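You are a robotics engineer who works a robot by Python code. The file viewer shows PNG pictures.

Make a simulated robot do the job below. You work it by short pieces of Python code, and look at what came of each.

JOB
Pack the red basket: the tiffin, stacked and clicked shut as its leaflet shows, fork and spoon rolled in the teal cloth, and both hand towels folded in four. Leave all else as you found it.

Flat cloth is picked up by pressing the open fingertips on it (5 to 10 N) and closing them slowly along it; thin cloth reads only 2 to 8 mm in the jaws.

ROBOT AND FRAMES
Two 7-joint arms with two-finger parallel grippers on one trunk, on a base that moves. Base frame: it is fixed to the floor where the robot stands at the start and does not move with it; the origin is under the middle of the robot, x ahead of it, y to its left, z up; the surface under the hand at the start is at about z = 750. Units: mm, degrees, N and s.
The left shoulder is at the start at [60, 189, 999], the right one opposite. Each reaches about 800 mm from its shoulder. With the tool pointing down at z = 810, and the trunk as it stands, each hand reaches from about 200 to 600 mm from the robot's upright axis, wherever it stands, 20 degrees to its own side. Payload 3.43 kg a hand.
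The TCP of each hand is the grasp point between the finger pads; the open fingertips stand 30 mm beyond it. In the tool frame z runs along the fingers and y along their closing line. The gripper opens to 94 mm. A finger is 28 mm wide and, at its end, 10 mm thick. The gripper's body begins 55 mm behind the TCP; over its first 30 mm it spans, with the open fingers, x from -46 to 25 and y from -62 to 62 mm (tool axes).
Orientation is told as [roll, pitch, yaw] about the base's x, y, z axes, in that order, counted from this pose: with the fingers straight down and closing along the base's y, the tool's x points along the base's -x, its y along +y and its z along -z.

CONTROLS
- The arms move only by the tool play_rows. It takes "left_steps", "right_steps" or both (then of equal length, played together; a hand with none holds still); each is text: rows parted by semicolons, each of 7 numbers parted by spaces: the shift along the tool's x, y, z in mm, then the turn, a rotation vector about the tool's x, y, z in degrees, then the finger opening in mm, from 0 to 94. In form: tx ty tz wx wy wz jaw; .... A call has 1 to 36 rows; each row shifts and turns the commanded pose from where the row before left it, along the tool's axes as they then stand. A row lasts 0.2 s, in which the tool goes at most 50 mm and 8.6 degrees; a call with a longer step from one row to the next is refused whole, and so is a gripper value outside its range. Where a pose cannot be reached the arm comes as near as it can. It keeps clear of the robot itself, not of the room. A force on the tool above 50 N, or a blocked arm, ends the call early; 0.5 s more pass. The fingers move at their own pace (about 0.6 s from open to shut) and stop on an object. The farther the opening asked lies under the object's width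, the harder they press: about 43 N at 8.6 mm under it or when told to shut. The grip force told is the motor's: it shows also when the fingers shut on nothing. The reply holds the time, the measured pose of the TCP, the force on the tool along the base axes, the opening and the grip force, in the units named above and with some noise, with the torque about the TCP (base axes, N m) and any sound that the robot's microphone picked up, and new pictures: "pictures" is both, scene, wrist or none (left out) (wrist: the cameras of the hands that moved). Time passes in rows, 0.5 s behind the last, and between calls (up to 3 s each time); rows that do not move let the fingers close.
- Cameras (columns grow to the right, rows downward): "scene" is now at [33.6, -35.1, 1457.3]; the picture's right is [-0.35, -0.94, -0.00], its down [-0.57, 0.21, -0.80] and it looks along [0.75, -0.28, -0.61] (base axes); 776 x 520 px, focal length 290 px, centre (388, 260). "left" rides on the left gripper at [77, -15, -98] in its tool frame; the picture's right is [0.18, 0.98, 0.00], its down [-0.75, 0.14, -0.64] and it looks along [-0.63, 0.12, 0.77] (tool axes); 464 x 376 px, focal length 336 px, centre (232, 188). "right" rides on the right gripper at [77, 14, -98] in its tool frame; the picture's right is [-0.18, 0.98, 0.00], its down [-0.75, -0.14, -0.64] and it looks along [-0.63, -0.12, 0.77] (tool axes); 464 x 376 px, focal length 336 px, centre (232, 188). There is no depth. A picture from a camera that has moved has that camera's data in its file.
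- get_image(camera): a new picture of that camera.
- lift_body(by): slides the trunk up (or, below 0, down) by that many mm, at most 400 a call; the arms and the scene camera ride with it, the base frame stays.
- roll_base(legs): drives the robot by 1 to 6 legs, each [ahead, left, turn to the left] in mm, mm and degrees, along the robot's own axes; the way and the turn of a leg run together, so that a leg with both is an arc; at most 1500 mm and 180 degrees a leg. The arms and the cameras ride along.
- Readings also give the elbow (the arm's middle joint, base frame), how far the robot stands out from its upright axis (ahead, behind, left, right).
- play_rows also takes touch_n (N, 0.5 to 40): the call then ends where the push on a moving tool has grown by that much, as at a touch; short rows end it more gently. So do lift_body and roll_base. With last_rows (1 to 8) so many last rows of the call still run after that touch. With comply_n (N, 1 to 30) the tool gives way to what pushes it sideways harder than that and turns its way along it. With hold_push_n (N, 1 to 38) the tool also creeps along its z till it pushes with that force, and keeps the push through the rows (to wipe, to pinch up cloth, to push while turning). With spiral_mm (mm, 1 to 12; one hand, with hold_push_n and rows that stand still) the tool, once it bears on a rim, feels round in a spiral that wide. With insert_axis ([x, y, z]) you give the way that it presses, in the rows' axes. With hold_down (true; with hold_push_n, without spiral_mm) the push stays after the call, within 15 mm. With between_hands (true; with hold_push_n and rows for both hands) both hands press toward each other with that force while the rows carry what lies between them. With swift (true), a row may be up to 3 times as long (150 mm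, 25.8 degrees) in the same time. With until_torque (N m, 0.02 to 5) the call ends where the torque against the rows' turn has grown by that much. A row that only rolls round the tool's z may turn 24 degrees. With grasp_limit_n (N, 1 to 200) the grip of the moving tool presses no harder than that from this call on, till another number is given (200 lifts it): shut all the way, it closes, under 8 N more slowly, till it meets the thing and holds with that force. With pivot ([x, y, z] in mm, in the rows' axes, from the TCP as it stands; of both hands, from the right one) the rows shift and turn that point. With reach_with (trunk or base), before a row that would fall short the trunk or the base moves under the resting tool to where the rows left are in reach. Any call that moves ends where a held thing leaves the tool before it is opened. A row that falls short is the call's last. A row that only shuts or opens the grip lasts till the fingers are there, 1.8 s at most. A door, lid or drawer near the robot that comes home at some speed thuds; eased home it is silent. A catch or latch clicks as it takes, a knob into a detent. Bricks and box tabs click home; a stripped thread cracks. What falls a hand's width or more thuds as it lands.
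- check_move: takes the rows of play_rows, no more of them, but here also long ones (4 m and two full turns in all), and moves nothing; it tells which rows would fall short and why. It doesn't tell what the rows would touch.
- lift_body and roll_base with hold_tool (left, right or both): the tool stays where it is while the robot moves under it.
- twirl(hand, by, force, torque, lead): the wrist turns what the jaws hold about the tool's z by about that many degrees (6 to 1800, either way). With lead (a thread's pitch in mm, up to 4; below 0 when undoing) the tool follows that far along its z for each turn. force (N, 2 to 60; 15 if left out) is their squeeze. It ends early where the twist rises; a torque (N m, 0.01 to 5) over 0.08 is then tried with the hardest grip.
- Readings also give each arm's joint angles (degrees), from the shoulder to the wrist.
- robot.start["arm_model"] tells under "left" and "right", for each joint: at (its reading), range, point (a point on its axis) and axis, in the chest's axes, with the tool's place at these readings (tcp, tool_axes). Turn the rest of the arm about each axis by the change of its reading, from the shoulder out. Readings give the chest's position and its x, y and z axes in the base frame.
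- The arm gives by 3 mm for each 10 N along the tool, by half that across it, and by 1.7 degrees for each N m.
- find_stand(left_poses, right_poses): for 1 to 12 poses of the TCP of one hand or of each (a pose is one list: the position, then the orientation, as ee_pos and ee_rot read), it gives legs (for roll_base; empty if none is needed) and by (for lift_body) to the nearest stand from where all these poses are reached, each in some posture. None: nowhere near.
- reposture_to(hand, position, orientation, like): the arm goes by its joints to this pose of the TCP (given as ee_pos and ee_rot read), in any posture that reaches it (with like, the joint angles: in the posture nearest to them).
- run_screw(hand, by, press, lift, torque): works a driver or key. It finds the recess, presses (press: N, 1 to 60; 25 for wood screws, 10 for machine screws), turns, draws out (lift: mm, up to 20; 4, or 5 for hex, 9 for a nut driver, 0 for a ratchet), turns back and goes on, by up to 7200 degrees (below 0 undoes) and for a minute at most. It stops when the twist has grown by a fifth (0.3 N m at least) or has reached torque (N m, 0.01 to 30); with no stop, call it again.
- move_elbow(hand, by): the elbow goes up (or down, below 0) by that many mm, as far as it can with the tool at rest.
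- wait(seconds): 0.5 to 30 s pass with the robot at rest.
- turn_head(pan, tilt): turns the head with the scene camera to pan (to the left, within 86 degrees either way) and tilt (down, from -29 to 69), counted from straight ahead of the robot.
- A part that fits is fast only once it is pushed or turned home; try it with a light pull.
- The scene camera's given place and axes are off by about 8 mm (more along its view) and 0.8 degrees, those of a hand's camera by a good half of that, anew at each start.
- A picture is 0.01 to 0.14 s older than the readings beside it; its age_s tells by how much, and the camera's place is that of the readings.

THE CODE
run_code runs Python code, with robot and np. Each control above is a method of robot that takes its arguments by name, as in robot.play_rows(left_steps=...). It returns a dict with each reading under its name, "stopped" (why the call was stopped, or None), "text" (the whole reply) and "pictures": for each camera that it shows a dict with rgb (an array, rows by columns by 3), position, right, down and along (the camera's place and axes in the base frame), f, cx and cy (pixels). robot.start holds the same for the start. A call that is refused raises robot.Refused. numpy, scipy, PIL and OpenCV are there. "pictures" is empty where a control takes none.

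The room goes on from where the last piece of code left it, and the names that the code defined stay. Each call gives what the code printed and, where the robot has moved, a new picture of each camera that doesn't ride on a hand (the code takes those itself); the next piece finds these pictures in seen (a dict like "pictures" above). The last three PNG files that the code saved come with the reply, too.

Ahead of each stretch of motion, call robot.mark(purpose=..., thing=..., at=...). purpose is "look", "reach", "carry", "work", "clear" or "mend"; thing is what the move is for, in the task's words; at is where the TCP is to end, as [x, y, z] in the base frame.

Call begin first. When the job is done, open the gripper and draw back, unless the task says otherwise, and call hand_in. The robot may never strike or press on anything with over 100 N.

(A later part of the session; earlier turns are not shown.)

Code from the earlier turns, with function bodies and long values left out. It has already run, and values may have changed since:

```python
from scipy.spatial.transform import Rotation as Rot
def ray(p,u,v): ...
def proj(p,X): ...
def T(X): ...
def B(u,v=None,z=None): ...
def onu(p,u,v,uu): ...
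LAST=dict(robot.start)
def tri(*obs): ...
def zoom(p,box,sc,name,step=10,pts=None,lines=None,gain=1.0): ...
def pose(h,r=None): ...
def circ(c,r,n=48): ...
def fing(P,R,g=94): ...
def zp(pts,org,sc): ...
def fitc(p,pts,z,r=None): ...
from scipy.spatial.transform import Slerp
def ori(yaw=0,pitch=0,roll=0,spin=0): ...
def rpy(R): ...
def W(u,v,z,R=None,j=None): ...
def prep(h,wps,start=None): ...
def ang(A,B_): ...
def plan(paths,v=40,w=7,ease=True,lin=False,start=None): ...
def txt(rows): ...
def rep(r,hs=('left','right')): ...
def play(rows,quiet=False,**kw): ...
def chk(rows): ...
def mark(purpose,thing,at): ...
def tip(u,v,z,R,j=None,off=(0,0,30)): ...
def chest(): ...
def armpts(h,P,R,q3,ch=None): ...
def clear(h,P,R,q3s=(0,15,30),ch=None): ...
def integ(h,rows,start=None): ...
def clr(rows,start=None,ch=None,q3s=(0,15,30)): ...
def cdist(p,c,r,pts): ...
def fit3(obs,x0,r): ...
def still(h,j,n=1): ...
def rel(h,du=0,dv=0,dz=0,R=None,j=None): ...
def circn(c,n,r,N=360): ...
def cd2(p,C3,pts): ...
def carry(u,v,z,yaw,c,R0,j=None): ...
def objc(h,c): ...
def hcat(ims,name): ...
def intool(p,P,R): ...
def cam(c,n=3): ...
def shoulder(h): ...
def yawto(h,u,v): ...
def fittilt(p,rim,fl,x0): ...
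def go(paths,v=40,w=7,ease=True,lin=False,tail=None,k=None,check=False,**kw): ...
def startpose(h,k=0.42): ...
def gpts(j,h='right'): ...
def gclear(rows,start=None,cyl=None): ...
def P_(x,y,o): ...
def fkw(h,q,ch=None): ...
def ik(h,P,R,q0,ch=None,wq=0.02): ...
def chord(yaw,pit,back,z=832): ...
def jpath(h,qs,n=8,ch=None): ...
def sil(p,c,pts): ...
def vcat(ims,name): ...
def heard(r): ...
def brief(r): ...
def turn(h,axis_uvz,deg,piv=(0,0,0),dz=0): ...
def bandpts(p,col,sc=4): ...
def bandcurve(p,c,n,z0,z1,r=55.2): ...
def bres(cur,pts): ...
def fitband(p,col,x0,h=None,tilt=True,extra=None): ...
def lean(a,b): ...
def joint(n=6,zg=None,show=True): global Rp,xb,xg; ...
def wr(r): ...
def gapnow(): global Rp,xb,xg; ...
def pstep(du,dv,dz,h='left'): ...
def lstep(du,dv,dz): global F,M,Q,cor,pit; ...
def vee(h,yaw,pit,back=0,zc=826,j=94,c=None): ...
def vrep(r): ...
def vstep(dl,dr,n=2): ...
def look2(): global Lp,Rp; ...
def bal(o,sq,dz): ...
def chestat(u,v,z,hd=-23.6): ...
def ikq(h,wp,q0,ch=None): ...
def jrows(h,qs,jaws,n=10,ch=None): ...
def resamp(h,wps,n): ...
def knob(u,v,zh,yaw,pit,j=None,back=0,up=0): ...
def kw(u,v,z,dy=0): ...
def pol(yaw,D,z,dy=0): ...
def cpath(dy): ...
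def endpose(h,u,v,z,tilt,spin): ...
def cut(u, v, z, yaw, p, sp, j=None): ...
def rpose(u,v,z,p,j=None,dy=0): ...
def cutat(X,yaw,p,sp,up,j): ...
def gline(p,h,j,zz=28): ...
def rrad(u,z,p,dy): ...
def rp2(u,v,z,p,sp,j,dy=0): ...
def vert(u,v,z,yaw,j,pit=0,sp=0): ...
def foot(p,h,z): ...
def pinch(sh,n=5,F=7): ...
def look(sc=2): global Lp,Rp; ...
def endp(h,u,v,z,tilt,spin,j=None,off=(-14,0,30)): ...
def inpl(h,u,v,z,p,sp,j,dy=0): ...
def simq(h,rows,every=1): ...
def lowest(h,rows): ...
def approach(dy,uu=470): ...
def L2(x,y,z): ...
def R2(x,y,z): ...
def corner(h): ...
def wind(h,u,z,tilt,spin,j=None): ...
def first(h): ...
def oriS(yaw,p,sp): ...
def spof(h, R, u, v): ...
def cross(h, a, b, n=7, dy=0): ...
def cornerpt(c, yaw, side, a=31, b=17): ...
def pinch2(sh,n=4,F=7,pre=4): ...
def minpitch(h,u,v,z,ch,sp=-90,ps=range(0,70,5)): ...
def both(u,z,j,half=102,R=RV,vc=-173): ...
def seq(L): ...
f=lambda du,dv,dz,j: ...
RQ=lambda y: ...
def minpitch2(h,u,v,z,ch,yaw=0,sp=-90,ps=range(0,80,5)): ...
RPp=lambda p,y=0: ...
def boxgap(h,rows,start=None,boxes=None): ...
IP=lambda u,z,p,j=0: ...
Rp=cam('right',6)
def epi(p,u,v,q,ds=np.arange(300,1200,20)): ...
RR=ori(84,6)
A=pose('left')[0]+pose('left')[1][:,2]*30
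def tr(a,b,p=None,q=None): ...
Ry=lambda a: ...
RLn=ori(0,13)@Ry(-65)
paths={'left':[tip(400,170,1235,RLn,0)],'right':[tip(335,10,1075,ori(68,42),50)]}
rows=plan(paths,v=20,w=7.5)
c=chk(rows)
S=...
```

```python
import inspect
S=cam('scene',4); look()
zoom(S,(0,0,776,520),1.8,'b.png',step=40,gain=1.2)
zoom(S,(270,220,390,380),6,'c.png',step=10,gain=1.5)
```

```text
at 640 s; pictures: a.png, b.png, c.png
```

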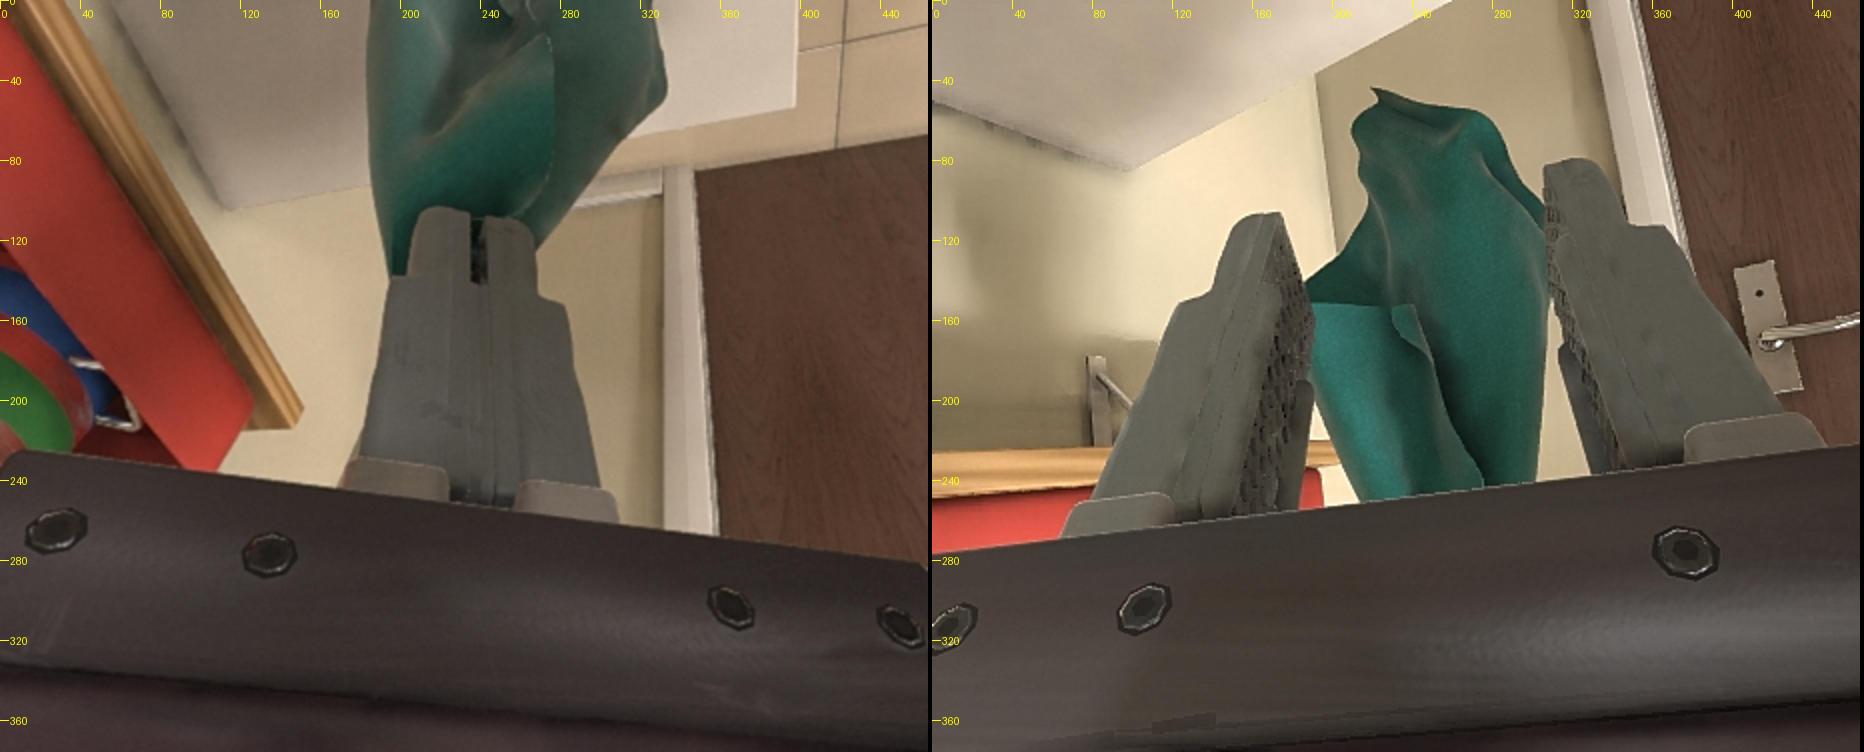

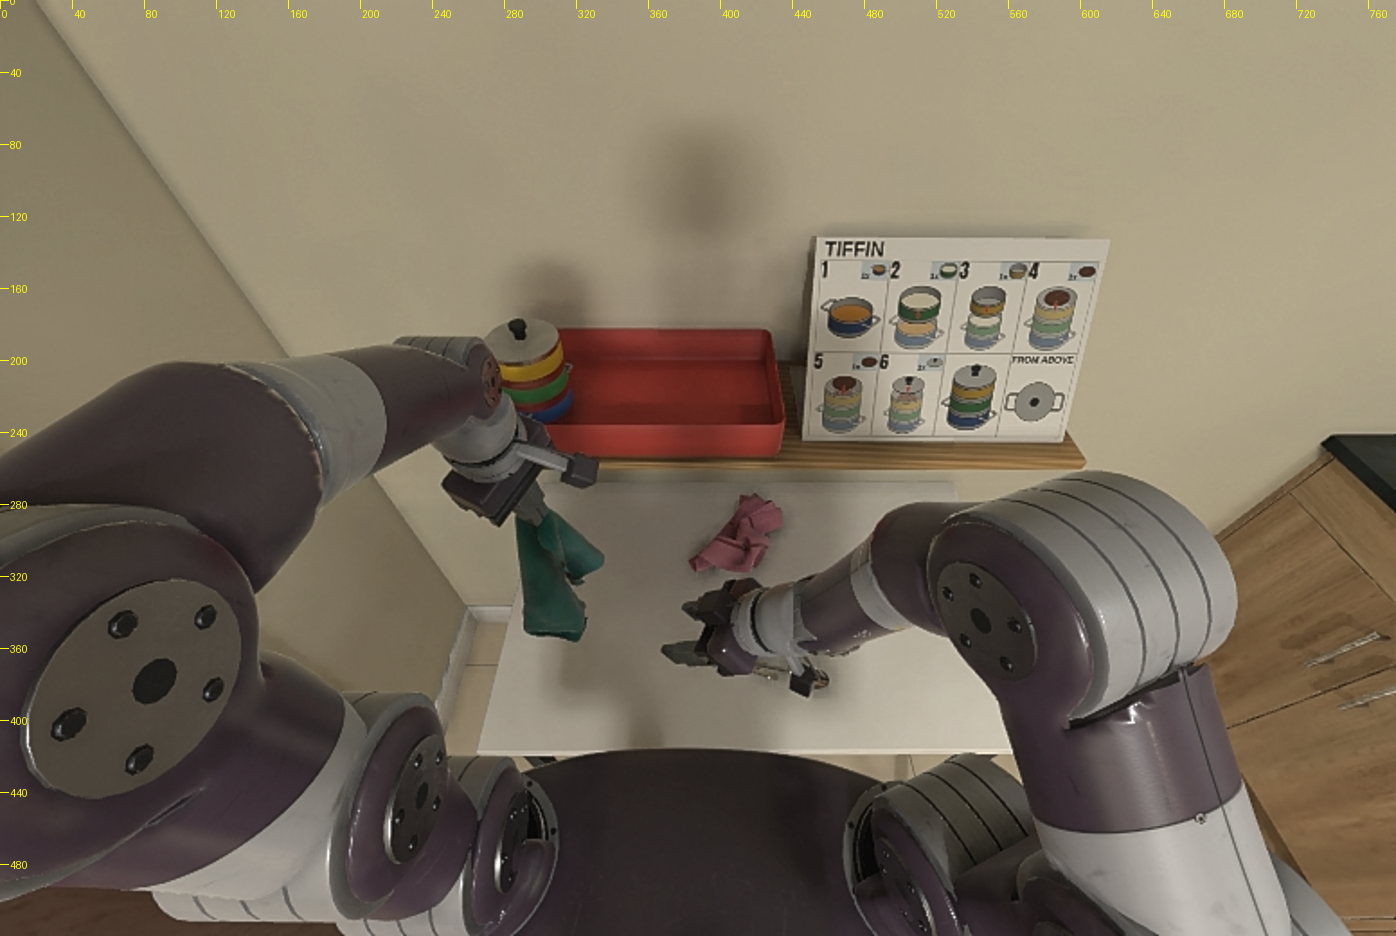

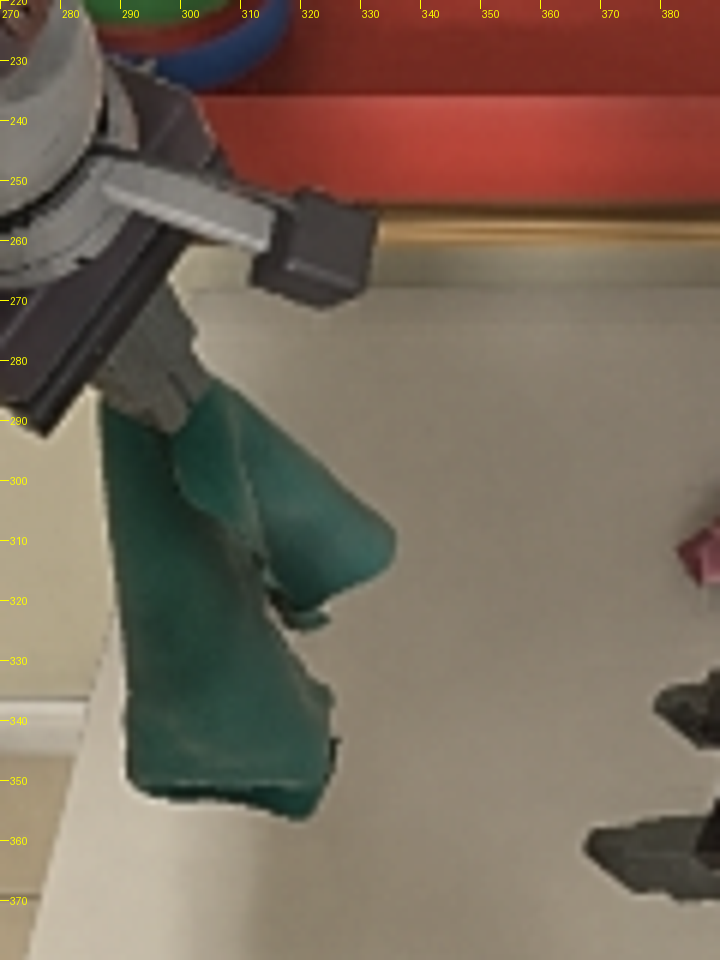

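```python
A=pose('left')[0]+pose('left')[1]@np.array([0,0,30]);print(T(A))
tr((324.5,323),(231,153))
tr((318,324),(241,153))
tr((335,311),(190,151))
tr((326,343),(220,44))
hcat([zoom(Rp,(170,110,300,250),6,None,step=10,gain=1.8),zoom(S,(295,290,345,345),14,None,step=5,gain=1.8)],'a.png')
# epipolar lines
for px in [(324.5,323),(318,324.5),(335,311),(315,318)]:
    o,d=ray(S,*px);print(px,[ (int(T(o+d*t)[2]),np.round(proj(Rp,o+d*t)).tolist()) for t in range(680,860,30)])
```

```text
[ 400.1  170.1 1235.1]
(324.5, 323) (231, 153) [ 416.8  148.  1046.5] [0.0, 0.0] dist 191
(318, 324) (241, 153) [ 415.   164.6 1044.2] [0.2, 0.2] dist 192
(335, 311) (190, 151) [ 451.8  128.8 1041.3] [3.9, 3.9] dist 205
(326, 343) (220, 44) [418.8 161.8 932. ] [1.9, 1.9] dist 304
(324.5, 323) [(1127, [282.0, 240.0]), (1101, [264.0, 209.0]), (1076, [248.0, 181.0]), (1050, [233.0, 156.0]), (1024, [220.0, 134.0]), (999, [208.0, 114.0])]
(318, 324.5) [(1128, [295.0, 239.0]), (1102, [277.0, 209.0]), (1077, [261.0, 183.0]), (1051, [246.0, 159.0]), (1025, [234.0, 137.0]), (1000, [222.0, 118.0])]
(335, 311) [(1137, [241.0, 259.0]), (1111, [223.0, 227.0]), (1086, [207.0, 198.0]), (1061, [192.0, 172.0]), (1036, [179.0, 149.0]), (1011, [168.0, 129.0])]
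(315, 318) [(1136, [286.0, 251.0]), (1111, [269.0, 222.0]), (1086, [253.0, 196.0]), (1061, [240.0, 173.0]), (1035, [228.0, 152.0]), (1010, [216.0, 133.0])]
at 640 s; pictures: a.png
```

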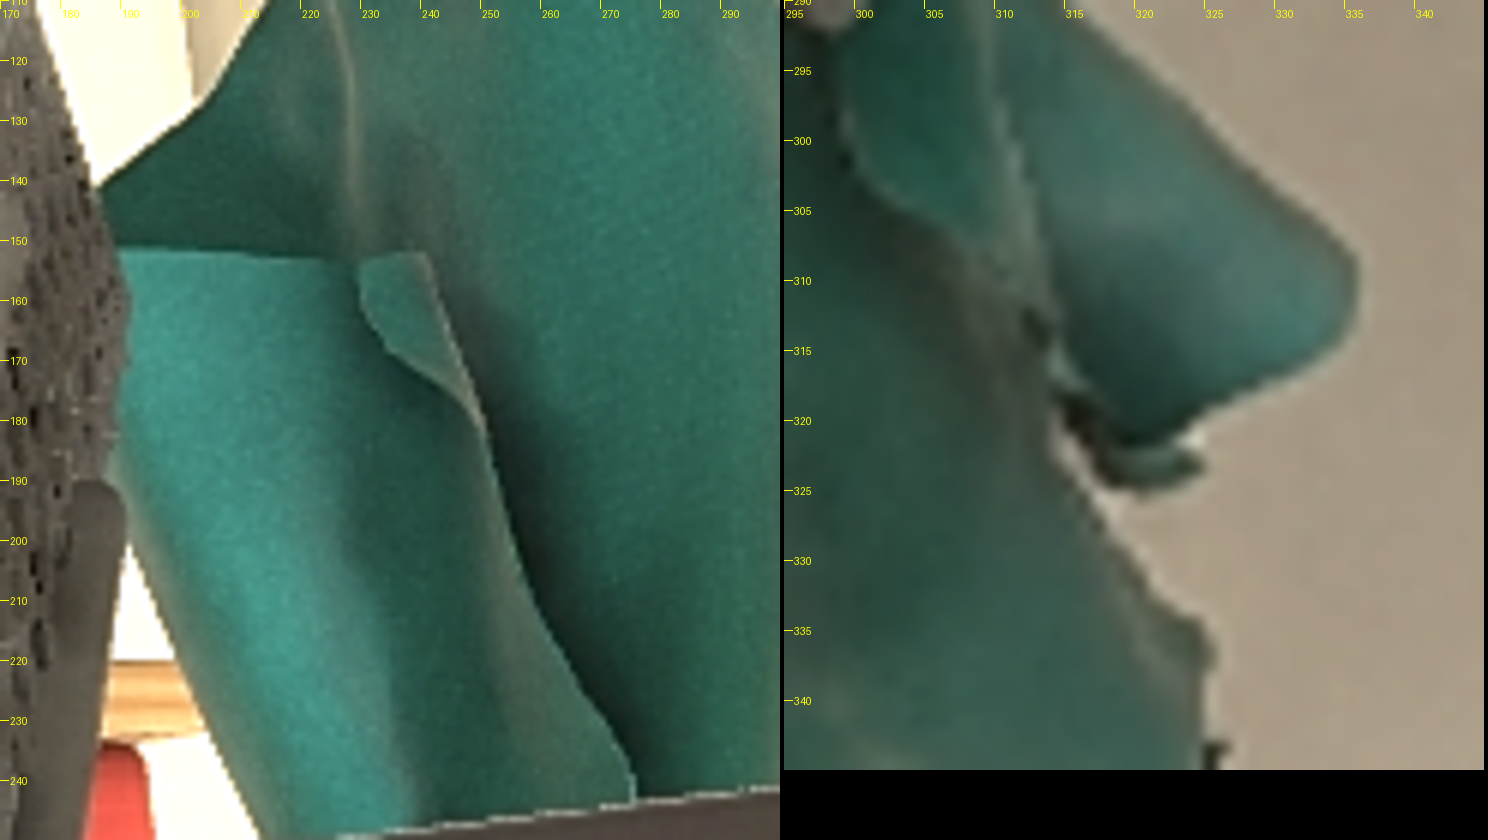

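```python
print(LAST['right_joint angles'])
for yaw,p in [(68,60),(80,50),(80,65),(90,50),(90,65),(90,80),(100,65)]:
    R=ori(yaw,p);d=T(R[:,2])
    t1=np.array([413,160,1054.]);t0=t1-45*d
    rows=plan({'right':[tip(*t0,R,26),tip(*t1,R,26)]})
    print(yaw,p,end=' ');simq('right',rows['right'],every=20)
    c=robot.check_move(right_steps=txt(rows['right']));print('   ',c['text'][:200])
```

```text
[-22.7, -18.4, 58.8, 122.1, 114.9, 31.9, -155.4]
68 60 right [[118, 34, -157]] [-37, 5, 70, 86, 140, 44, -165]
    every row is in reach
80 50 right [[113, 33, -154]] [-34, 14, 51, 89, 111, 36, -149]
    every row is in reach
80 65 right [[114, 36, -157]] [-30, 14, 65, 82, 121, 54, -162]
    every row is in reach
90 50 right [[110, 34, -153]] [-31, 21, 44, 88, 95, 41, -144]
    every row is in reach
90 65 right [[111, 36, -156]] [-27, 4, 94, 46, 95, 55, -139]
    right hand would fall short: row 5 (row 5: joint 6 at its end (1 is at the shoulder); short by 14.0 mm and 3.0 degrees; another posture of the arm reaches the last pose; with reach_with the robot look
90 80 right [[112, 37, -157]] [-28, 5, 95, 48, 108, 55, -148]
    right hand would fall short: row 5, 6, 7 (row 5: joint 2, 6 at its end (1 is at the shoulder); short by 20.0 mm and 7.0 degrees; another posture of the arm reaches the last pose; with reach_with the r
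100 65 right [[109, 36, -155]] [-27, 18, 67, 65, 90, 55, -145]
    right hand would fall short: row 5, 6 (row 5: joint 6 at its end (1 is at the shoulder); short by 10.0 mm and 3.0 degrees; another posture of the arm reaches the last pose; with reach_with the robot l
at 640 s; pictures: scene
```

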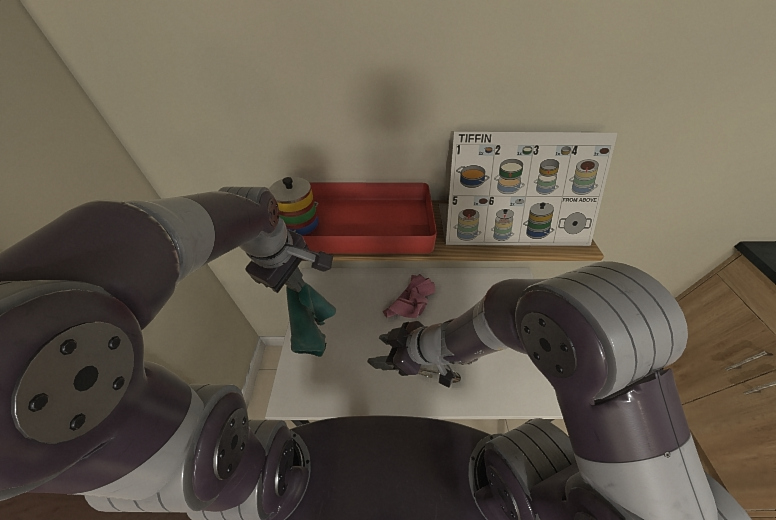

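```python
RB=ori(85,57);d=T(RB[:,2])
t1=np.array([413,160,1052.]);t0=t1-42*d
mark('reach','teal cloth corner',t1-30*d)
r=go({'right':[tip(*t0,RB,28)]},v=35,check=True)
S=cam('scene',4);Rp=cam('right',3)
hcat([zoom(Rp,(130,20,350,220),4,None,step=10,gain=1.6),zoom(S,(285,280,375,360),10,None,step=5,gain=1.6)],'a.png')
```

```text
right clear min 149 at row 4 of 5, end 149; wrist dist max 330
right uvz [ 407.8   99.6 1091.3] rot [ -0.2 -57.   85.2] F [0.6 0.1 0.6] Tq [-0.08, 0.05, 0.06] gap 27.4 grip 0.0 q [-25.4, 12.2, 52.2, 93.6, 104.5, 48.4, -154.5] elb [ 270.5 -129.6 1441. ]
  >> right joints allow a turn about the tool's z of: [340.0, -40.0]
  >> stops so far: 2, the hardest at 79 N
at 642 s; pictures: scene, a.png
```

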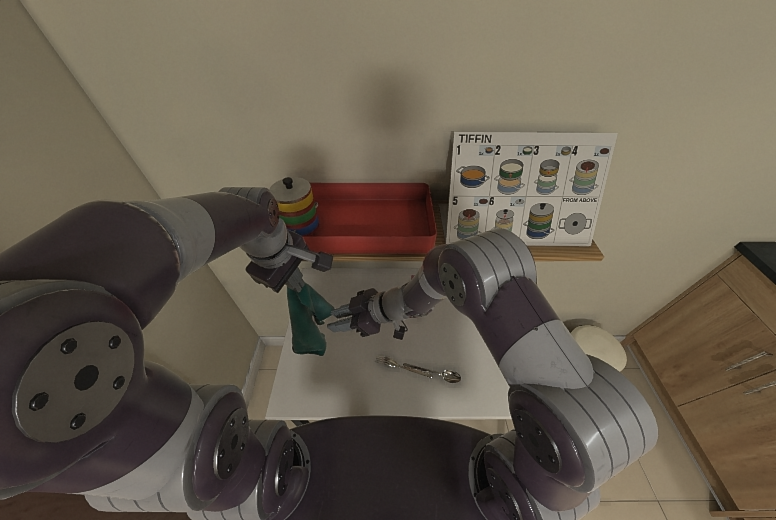

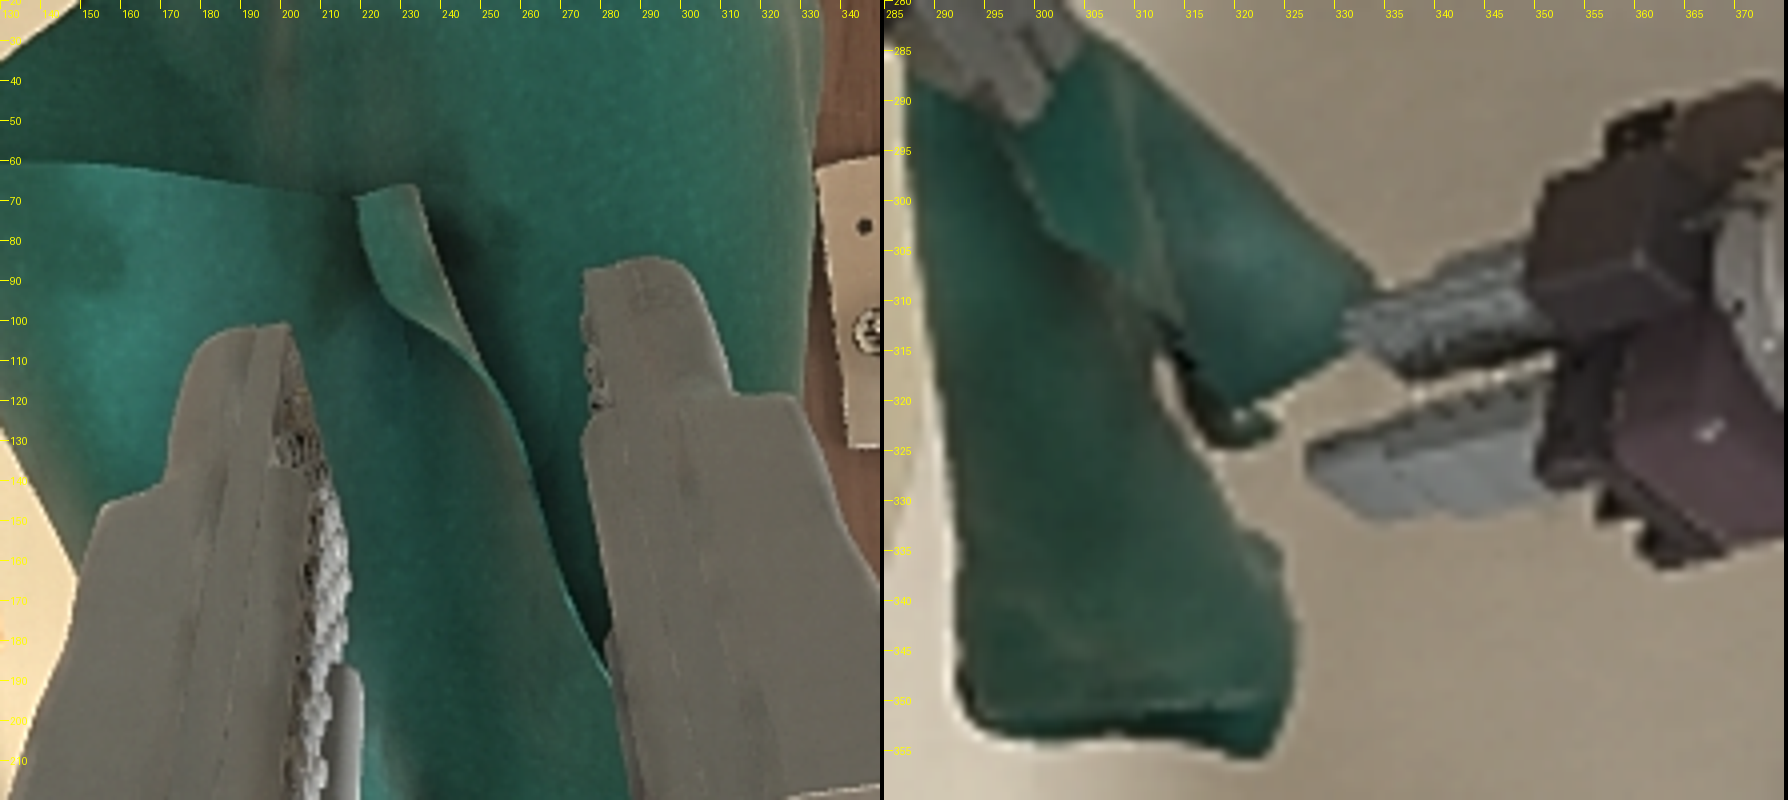

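```python
P,R=pose('right')
for a,b in [((324.3,322.7),(219,69)),((318,324),(234,66))]:
    X=B(tr(a,b));print('tool',R.T@(X-P))
```

```text
(324.3, 322.7) (219, 69) [ 420.1  149.3 1046.2] [1.3, 1.3] dist 191
tool [10.3 -7.8 67. ]
(318, 324) (234, 66) [ 416.2  165.5 1043. ] [0.0, 0.0] dist 193
tool [ 4.4 -2.6 81.9]
at 642 s; pictures: none, as the robot has not moved
```

```python
r=play({'right':[[-1,-0.5,14,0,0,0,22],[-1,-0.5,18,0,0,0,22],[0,0,14,0,0,0,22],[0,0,8,0,0,0,22]]})
S=cam('scene',4);Rp=cam('right',3)
hcat([zoom(Rp,(130,20,350,220),4,None,step=10,gain=1.6),zoom(S,(285,280,375,360),10,None,step=5,gain=1.6)],'a.png')
```

```text
right uvz [ 412.4  145.7 1064. ] rot [  0.  -56.9  85. ] F [0.6 0.1 0.4] Tq [-0.06, 0.04, 0.06] gap 22.4 grip 0.1 q [-31.8, 19.7, 52.8, 84.9, 110.6, 45.9, -154.6] elb [ 280.6  -97.7 1413.1]
  >> right joints allow a turn about the tool's z of: [340.0, -40.0]
  >> stops so far: 2, the hardest at 79 N
at 645 s; pictures: scene, a.png
```

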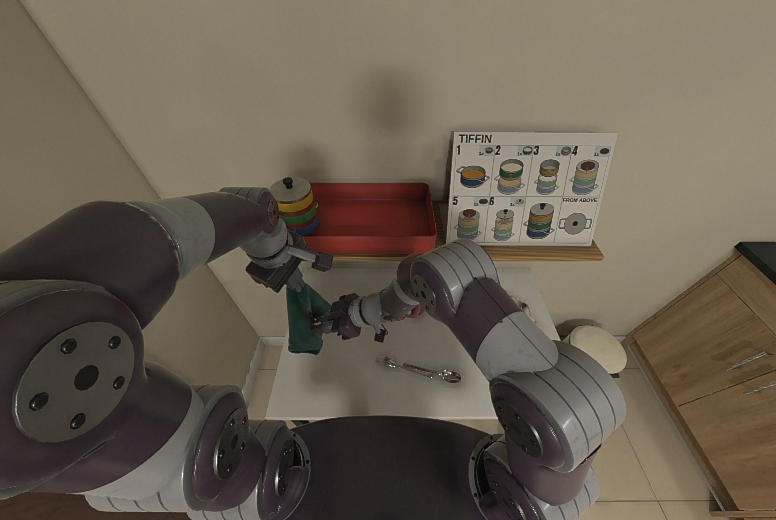

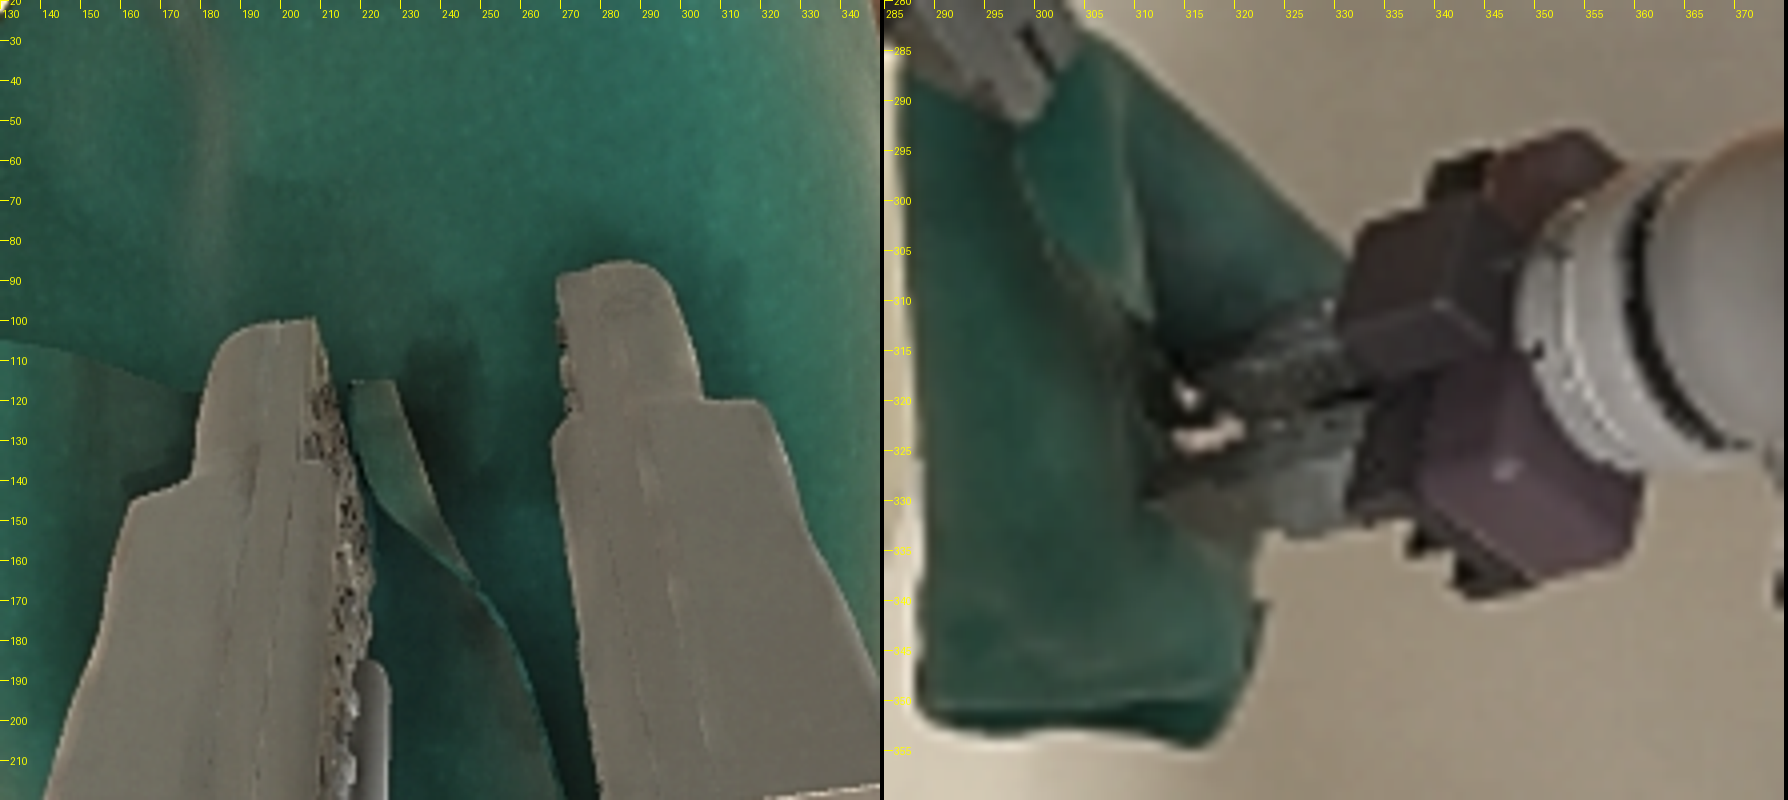

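```python
r=play({'right':[[0,-3,0.5,0,0,0,14],[0,-4,0.5,0,0,0,0],[0,0,0,0,0,0,0],[0,0,0,0,0,0,0]]})
S=cam('scene',4);Rp=cam('right',3)
hcat([zoom(Rp,(130,20,350,220),4,None,step=10,gain=1.6),zoom(S,(285,280,375,360),10,None,step=5,gain=1.6)],'a.png')
print(LAST['left_joint angles'],T(pose('left')[1][:,1]),T(pose('left')[1][:,0]))
```

```text
right uvz [ 419.4  146.1 1063.2] rot [  0.2 -56.9  84.9] F [0.5 0.3 0.3] Tq [-0.06, 0.04, 0.05] gap 1.7 grip 43.2 q [-31.3, 21.0, 51.9, 83.8, 109.3, 45.8, -153.4] elb [ 284.7  -97.1 1411. ]
  >> left_mean force: [0.26, -0.5, -0.11]
  >> right_mean force: [0.65, 0.06, 0.38]
  >> right joints allow a turn about the tool's z of: [330.0, -40.0]
  >> stops so far: 2, the hardest at 79 N
[0.8, 0.1, -13.5, 133.3, 0.4, 47.3, 63.8] [-0.9  0.4 -0.2] [-0.4 -0.9 -0.1]
at 646 s; pictures: scene, a.png
```

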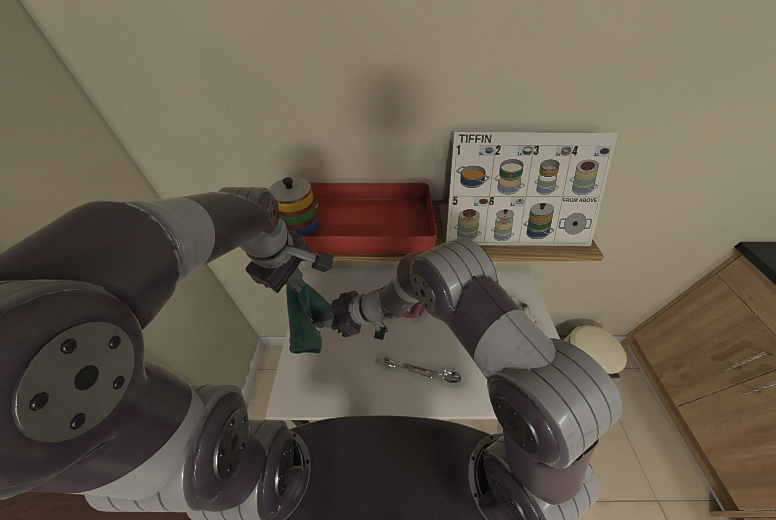

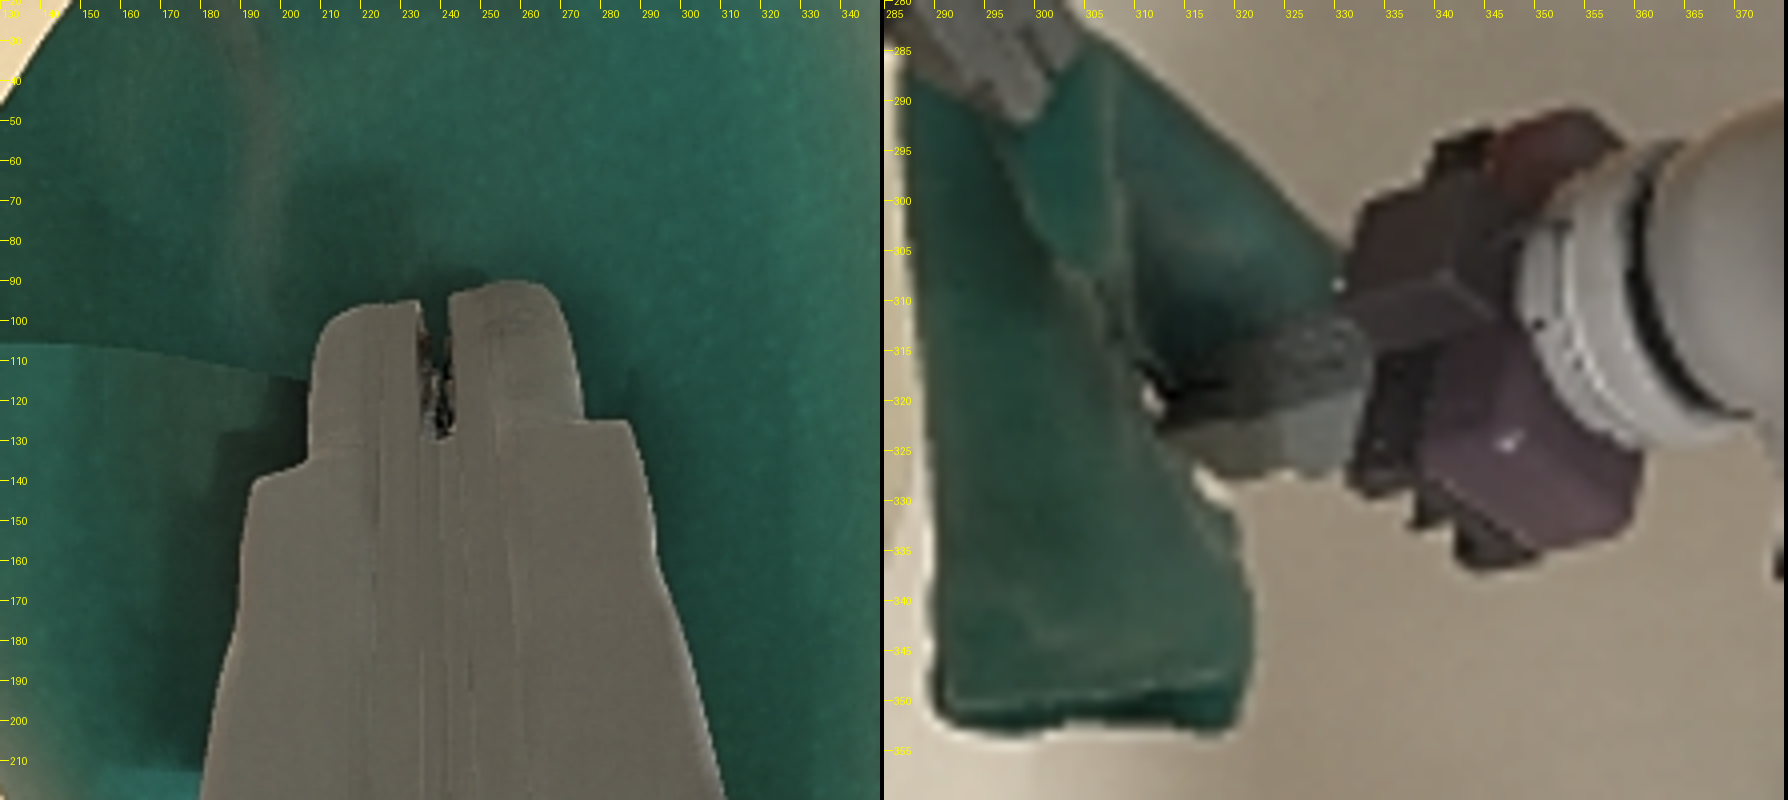

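```python
def tips(h):
    P,R=pose(h);return T(P+R@np.array([0,0,30.]))
a0,b0=tips('left'),tips('right');print(a0,b0,np.linalg.norm(a0-b0))
a1,b1=np.array([440,270,1103.]),np.array([440,78,1100.])
sl=Slerp([0,1],Rot.from_matrix([pose('left')[1],oriS(0,5,-15)]));sr=Slerp([0,1],Rot.from_matrix([pose('right')[1],ori(90,15)]))
L_,R_=[],[]
for t in np.linspace(0,1,6)[1:]:
    m=(a0+b0)/2*(1-t)+(a1+b1)/2*t;d=(a0-b0)*(1-t)+(a1-b1)*t;d=d/np.linalg.norm(d)*(192 if t==1 else 178)
    L_.append(tip(*(m+d/2),sl(t).as_matrix(),0));R_.append(tip(*(m-d/2),sr(t).as_matrix(),0))
rows=plan({'left':L_,'right':R_},v=22,w=6);chk(rows);simq('right',rows['right'],4);simq('left',rows['left'],4);clr(rows)
```

```text
[ 400.8  169.8 1235. ] [ 421.5  171.2 1046.8] 189.3662143515475
10 rows: every row is in reach
right [[106, 44, -151], [73, 31, -123], [25, 36, -76]] [-34, 25, 15, 95, 20, 38, -72]
left [[1, 47, 59], [4, 42, 22], [3, 33, -2]] [18, 24, -5, 125, 3, 32, -5]
left clear min 130 at row 9 of 10, end 130; wrist dist max 348
right clear min 122 at row 9 of 10, end 122; wrist dist max 418
at 646 s; pictures: scene
```

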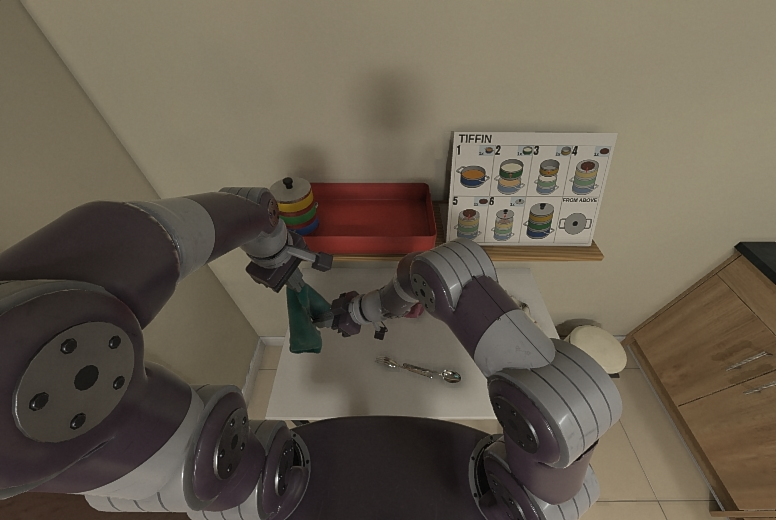

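```python
mark('carry','teal cloth',b1+[0,0,30])
r=play(rows);brief(r)
S=cam('scene',4);look()
zoom(S,(250,230,430,400),5.5,'b.png',step=10,gain=1.5)
```

```text
left uvz [ 436.5  270.7 1132.2] rot [-1.5 -4.9 15.6] F [ 0.3 -0.7  0. ] Tq [0.04, 0.06, 0.04] gap 1.7 grip 42.9 q [18.1, 22.7, -3.7, 124.4, 3.1, 31.8, -5.0] elb [ 237.2  211.6 1534. ]
right uvz [ 439.3   69.9 1129.1] rot [ -0.4 -15.4  90. ] F [ 0.1  0.3 -0.1] Tq [-0.01, 0.02, -0.03] gap 1.7 grip 42.9 q [-33.8, 25.2, 12.8, 97.5, 20.9, 37.3, -72.2] elb [ 257.3 -104.9 1495.9]
  >> left joints allow a turn about the tool's z of: [160.0, -170.0]
  >> right joints allow a turn about the tool's z of: [240.0, -100.0]
  >> stops so far: 2, the hardest at 79 N
  left [ 436.5  270.7 1132.2] F [ 0.3 -0.7  0. ] Tq [0.04, 0.06, 0.04] gap 1.7 |  right [ 439.3   69.9 1129.1] F [ 0.1  0.3 -0.1] Tq [-0.01, 0.02, -0.03] gap 1.7 |[]
at 650 s; pictures: scene, a.png, b.png
```

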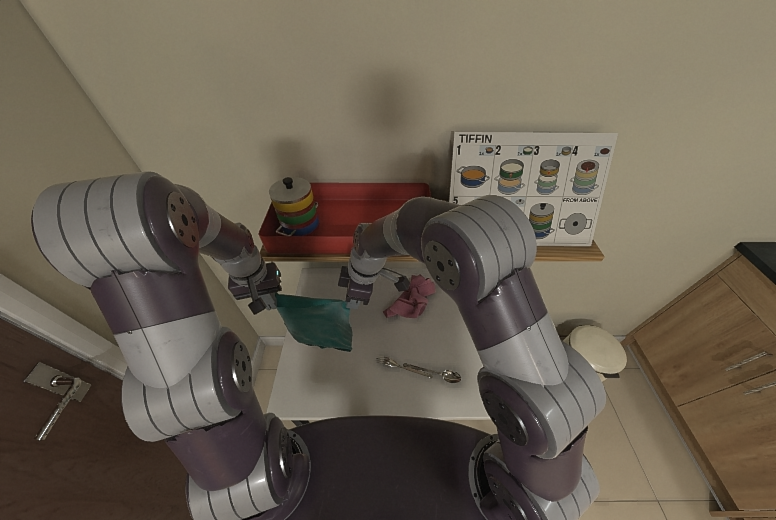

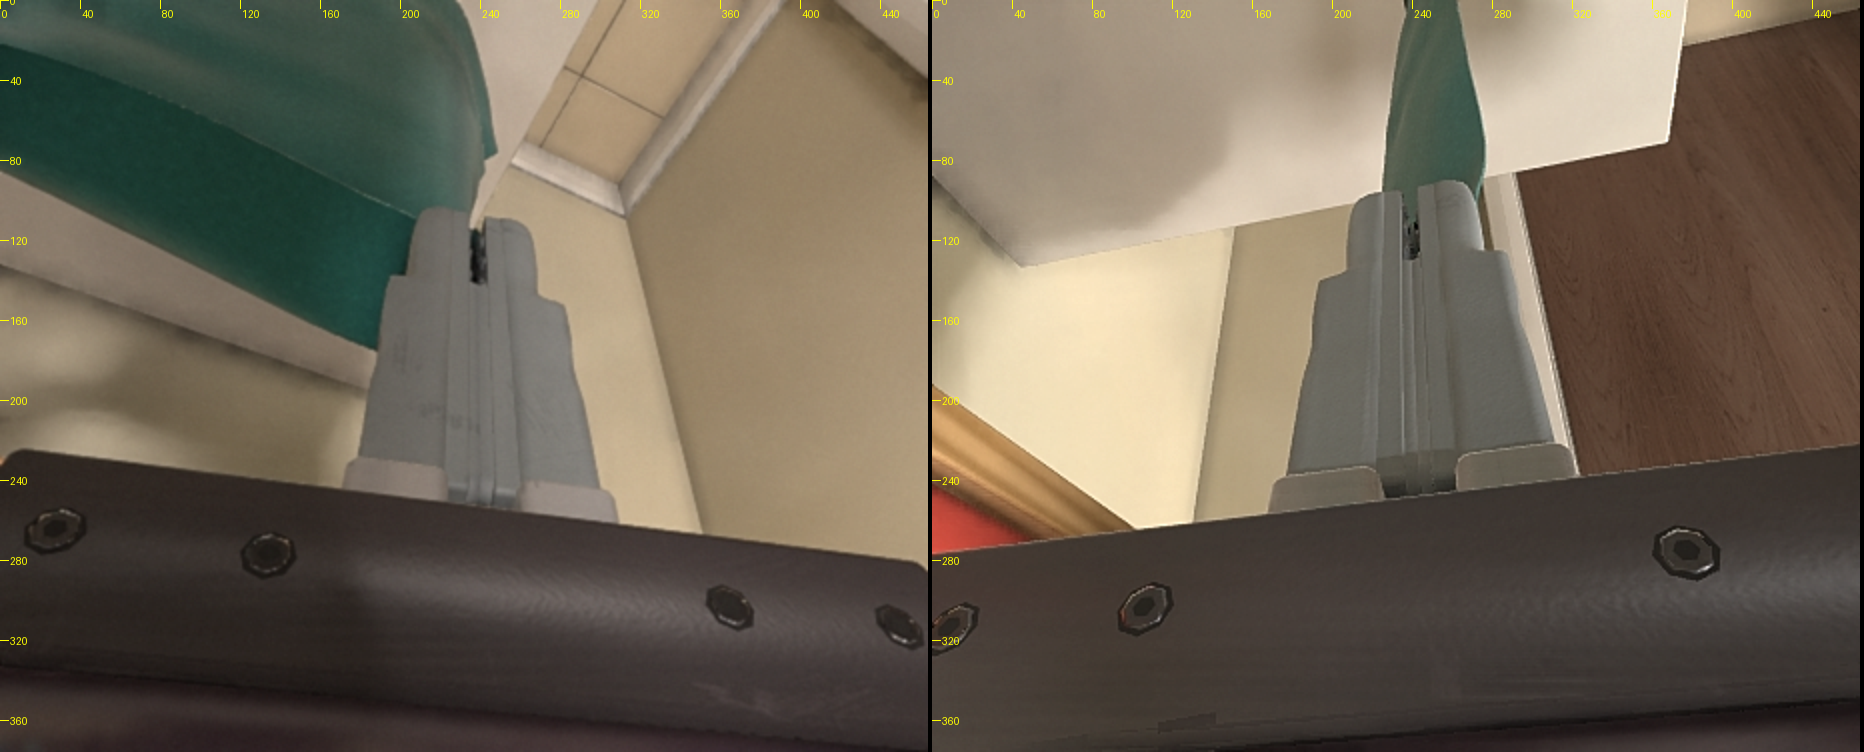

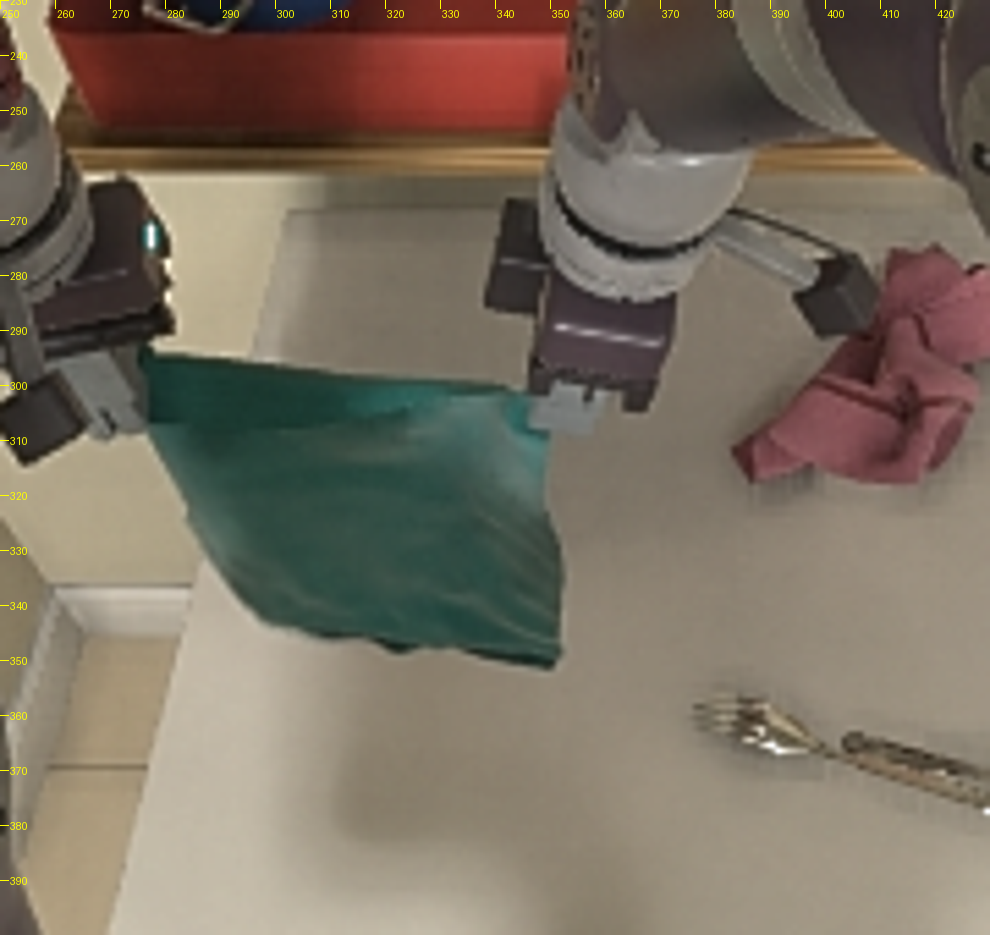

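```python
S=cam('scene',4);Lp=cam('left',3);Rp=cam('right',3)
print(tips('left'),tips('right'))
hcat([zoom(S,(255,275,375,365),8,None,step=10,gain=1.7),zoom(Lp,(0,0,300,220),3,None,step=20,gain=1.5)],'a.png')
for px in [(350,351),(351,348),(297,343),(321,348),(277,294),(277,307),(326,304)]:
    print(px,[np.round(T(onu(S,*px,uu))).tolist() for uu in (420,440,460)])
```

```text
[ 439.2  270.6 1102.3] [ 439.6   77.9 1100.2]
(350, 351) [[420.0, 100.0, 877.0], [440.0, 106.0, 831.0], [460.0, 113.0, 786.0]]
(351, 348) [[420.0, 95.0, 898.0], [440.0, 101.0, 854.0], [460.0, 107.0, 809.0]]
(297, 343) [[420.0, 248.0, 923.0], [440.0, 263.0, 880.0], [460.0, 277.0, 837.0]]
(321, 348) [[420.0, 184.0, 893.0], [440.0, 195.0, 849.0], [460.0, 206.0, 804.0]]
(277, 294) [[420.0, 236.0, 1170.0], [440.0, 250.0, 1140.0], [460.0, 264.0, 1111.0]]
(277, 307) [[420.0, 252.0, 1115.0], [440.0, 266.0, 1083.0], [460.0, 281.0, 1050.0]]
(326, 304) [[420.0, 132.0, 1133.0], [440.0, 140.0, 1101.0], [460.0, 148.0, 1070.0]]
at 650 s; pictures: a.png
```

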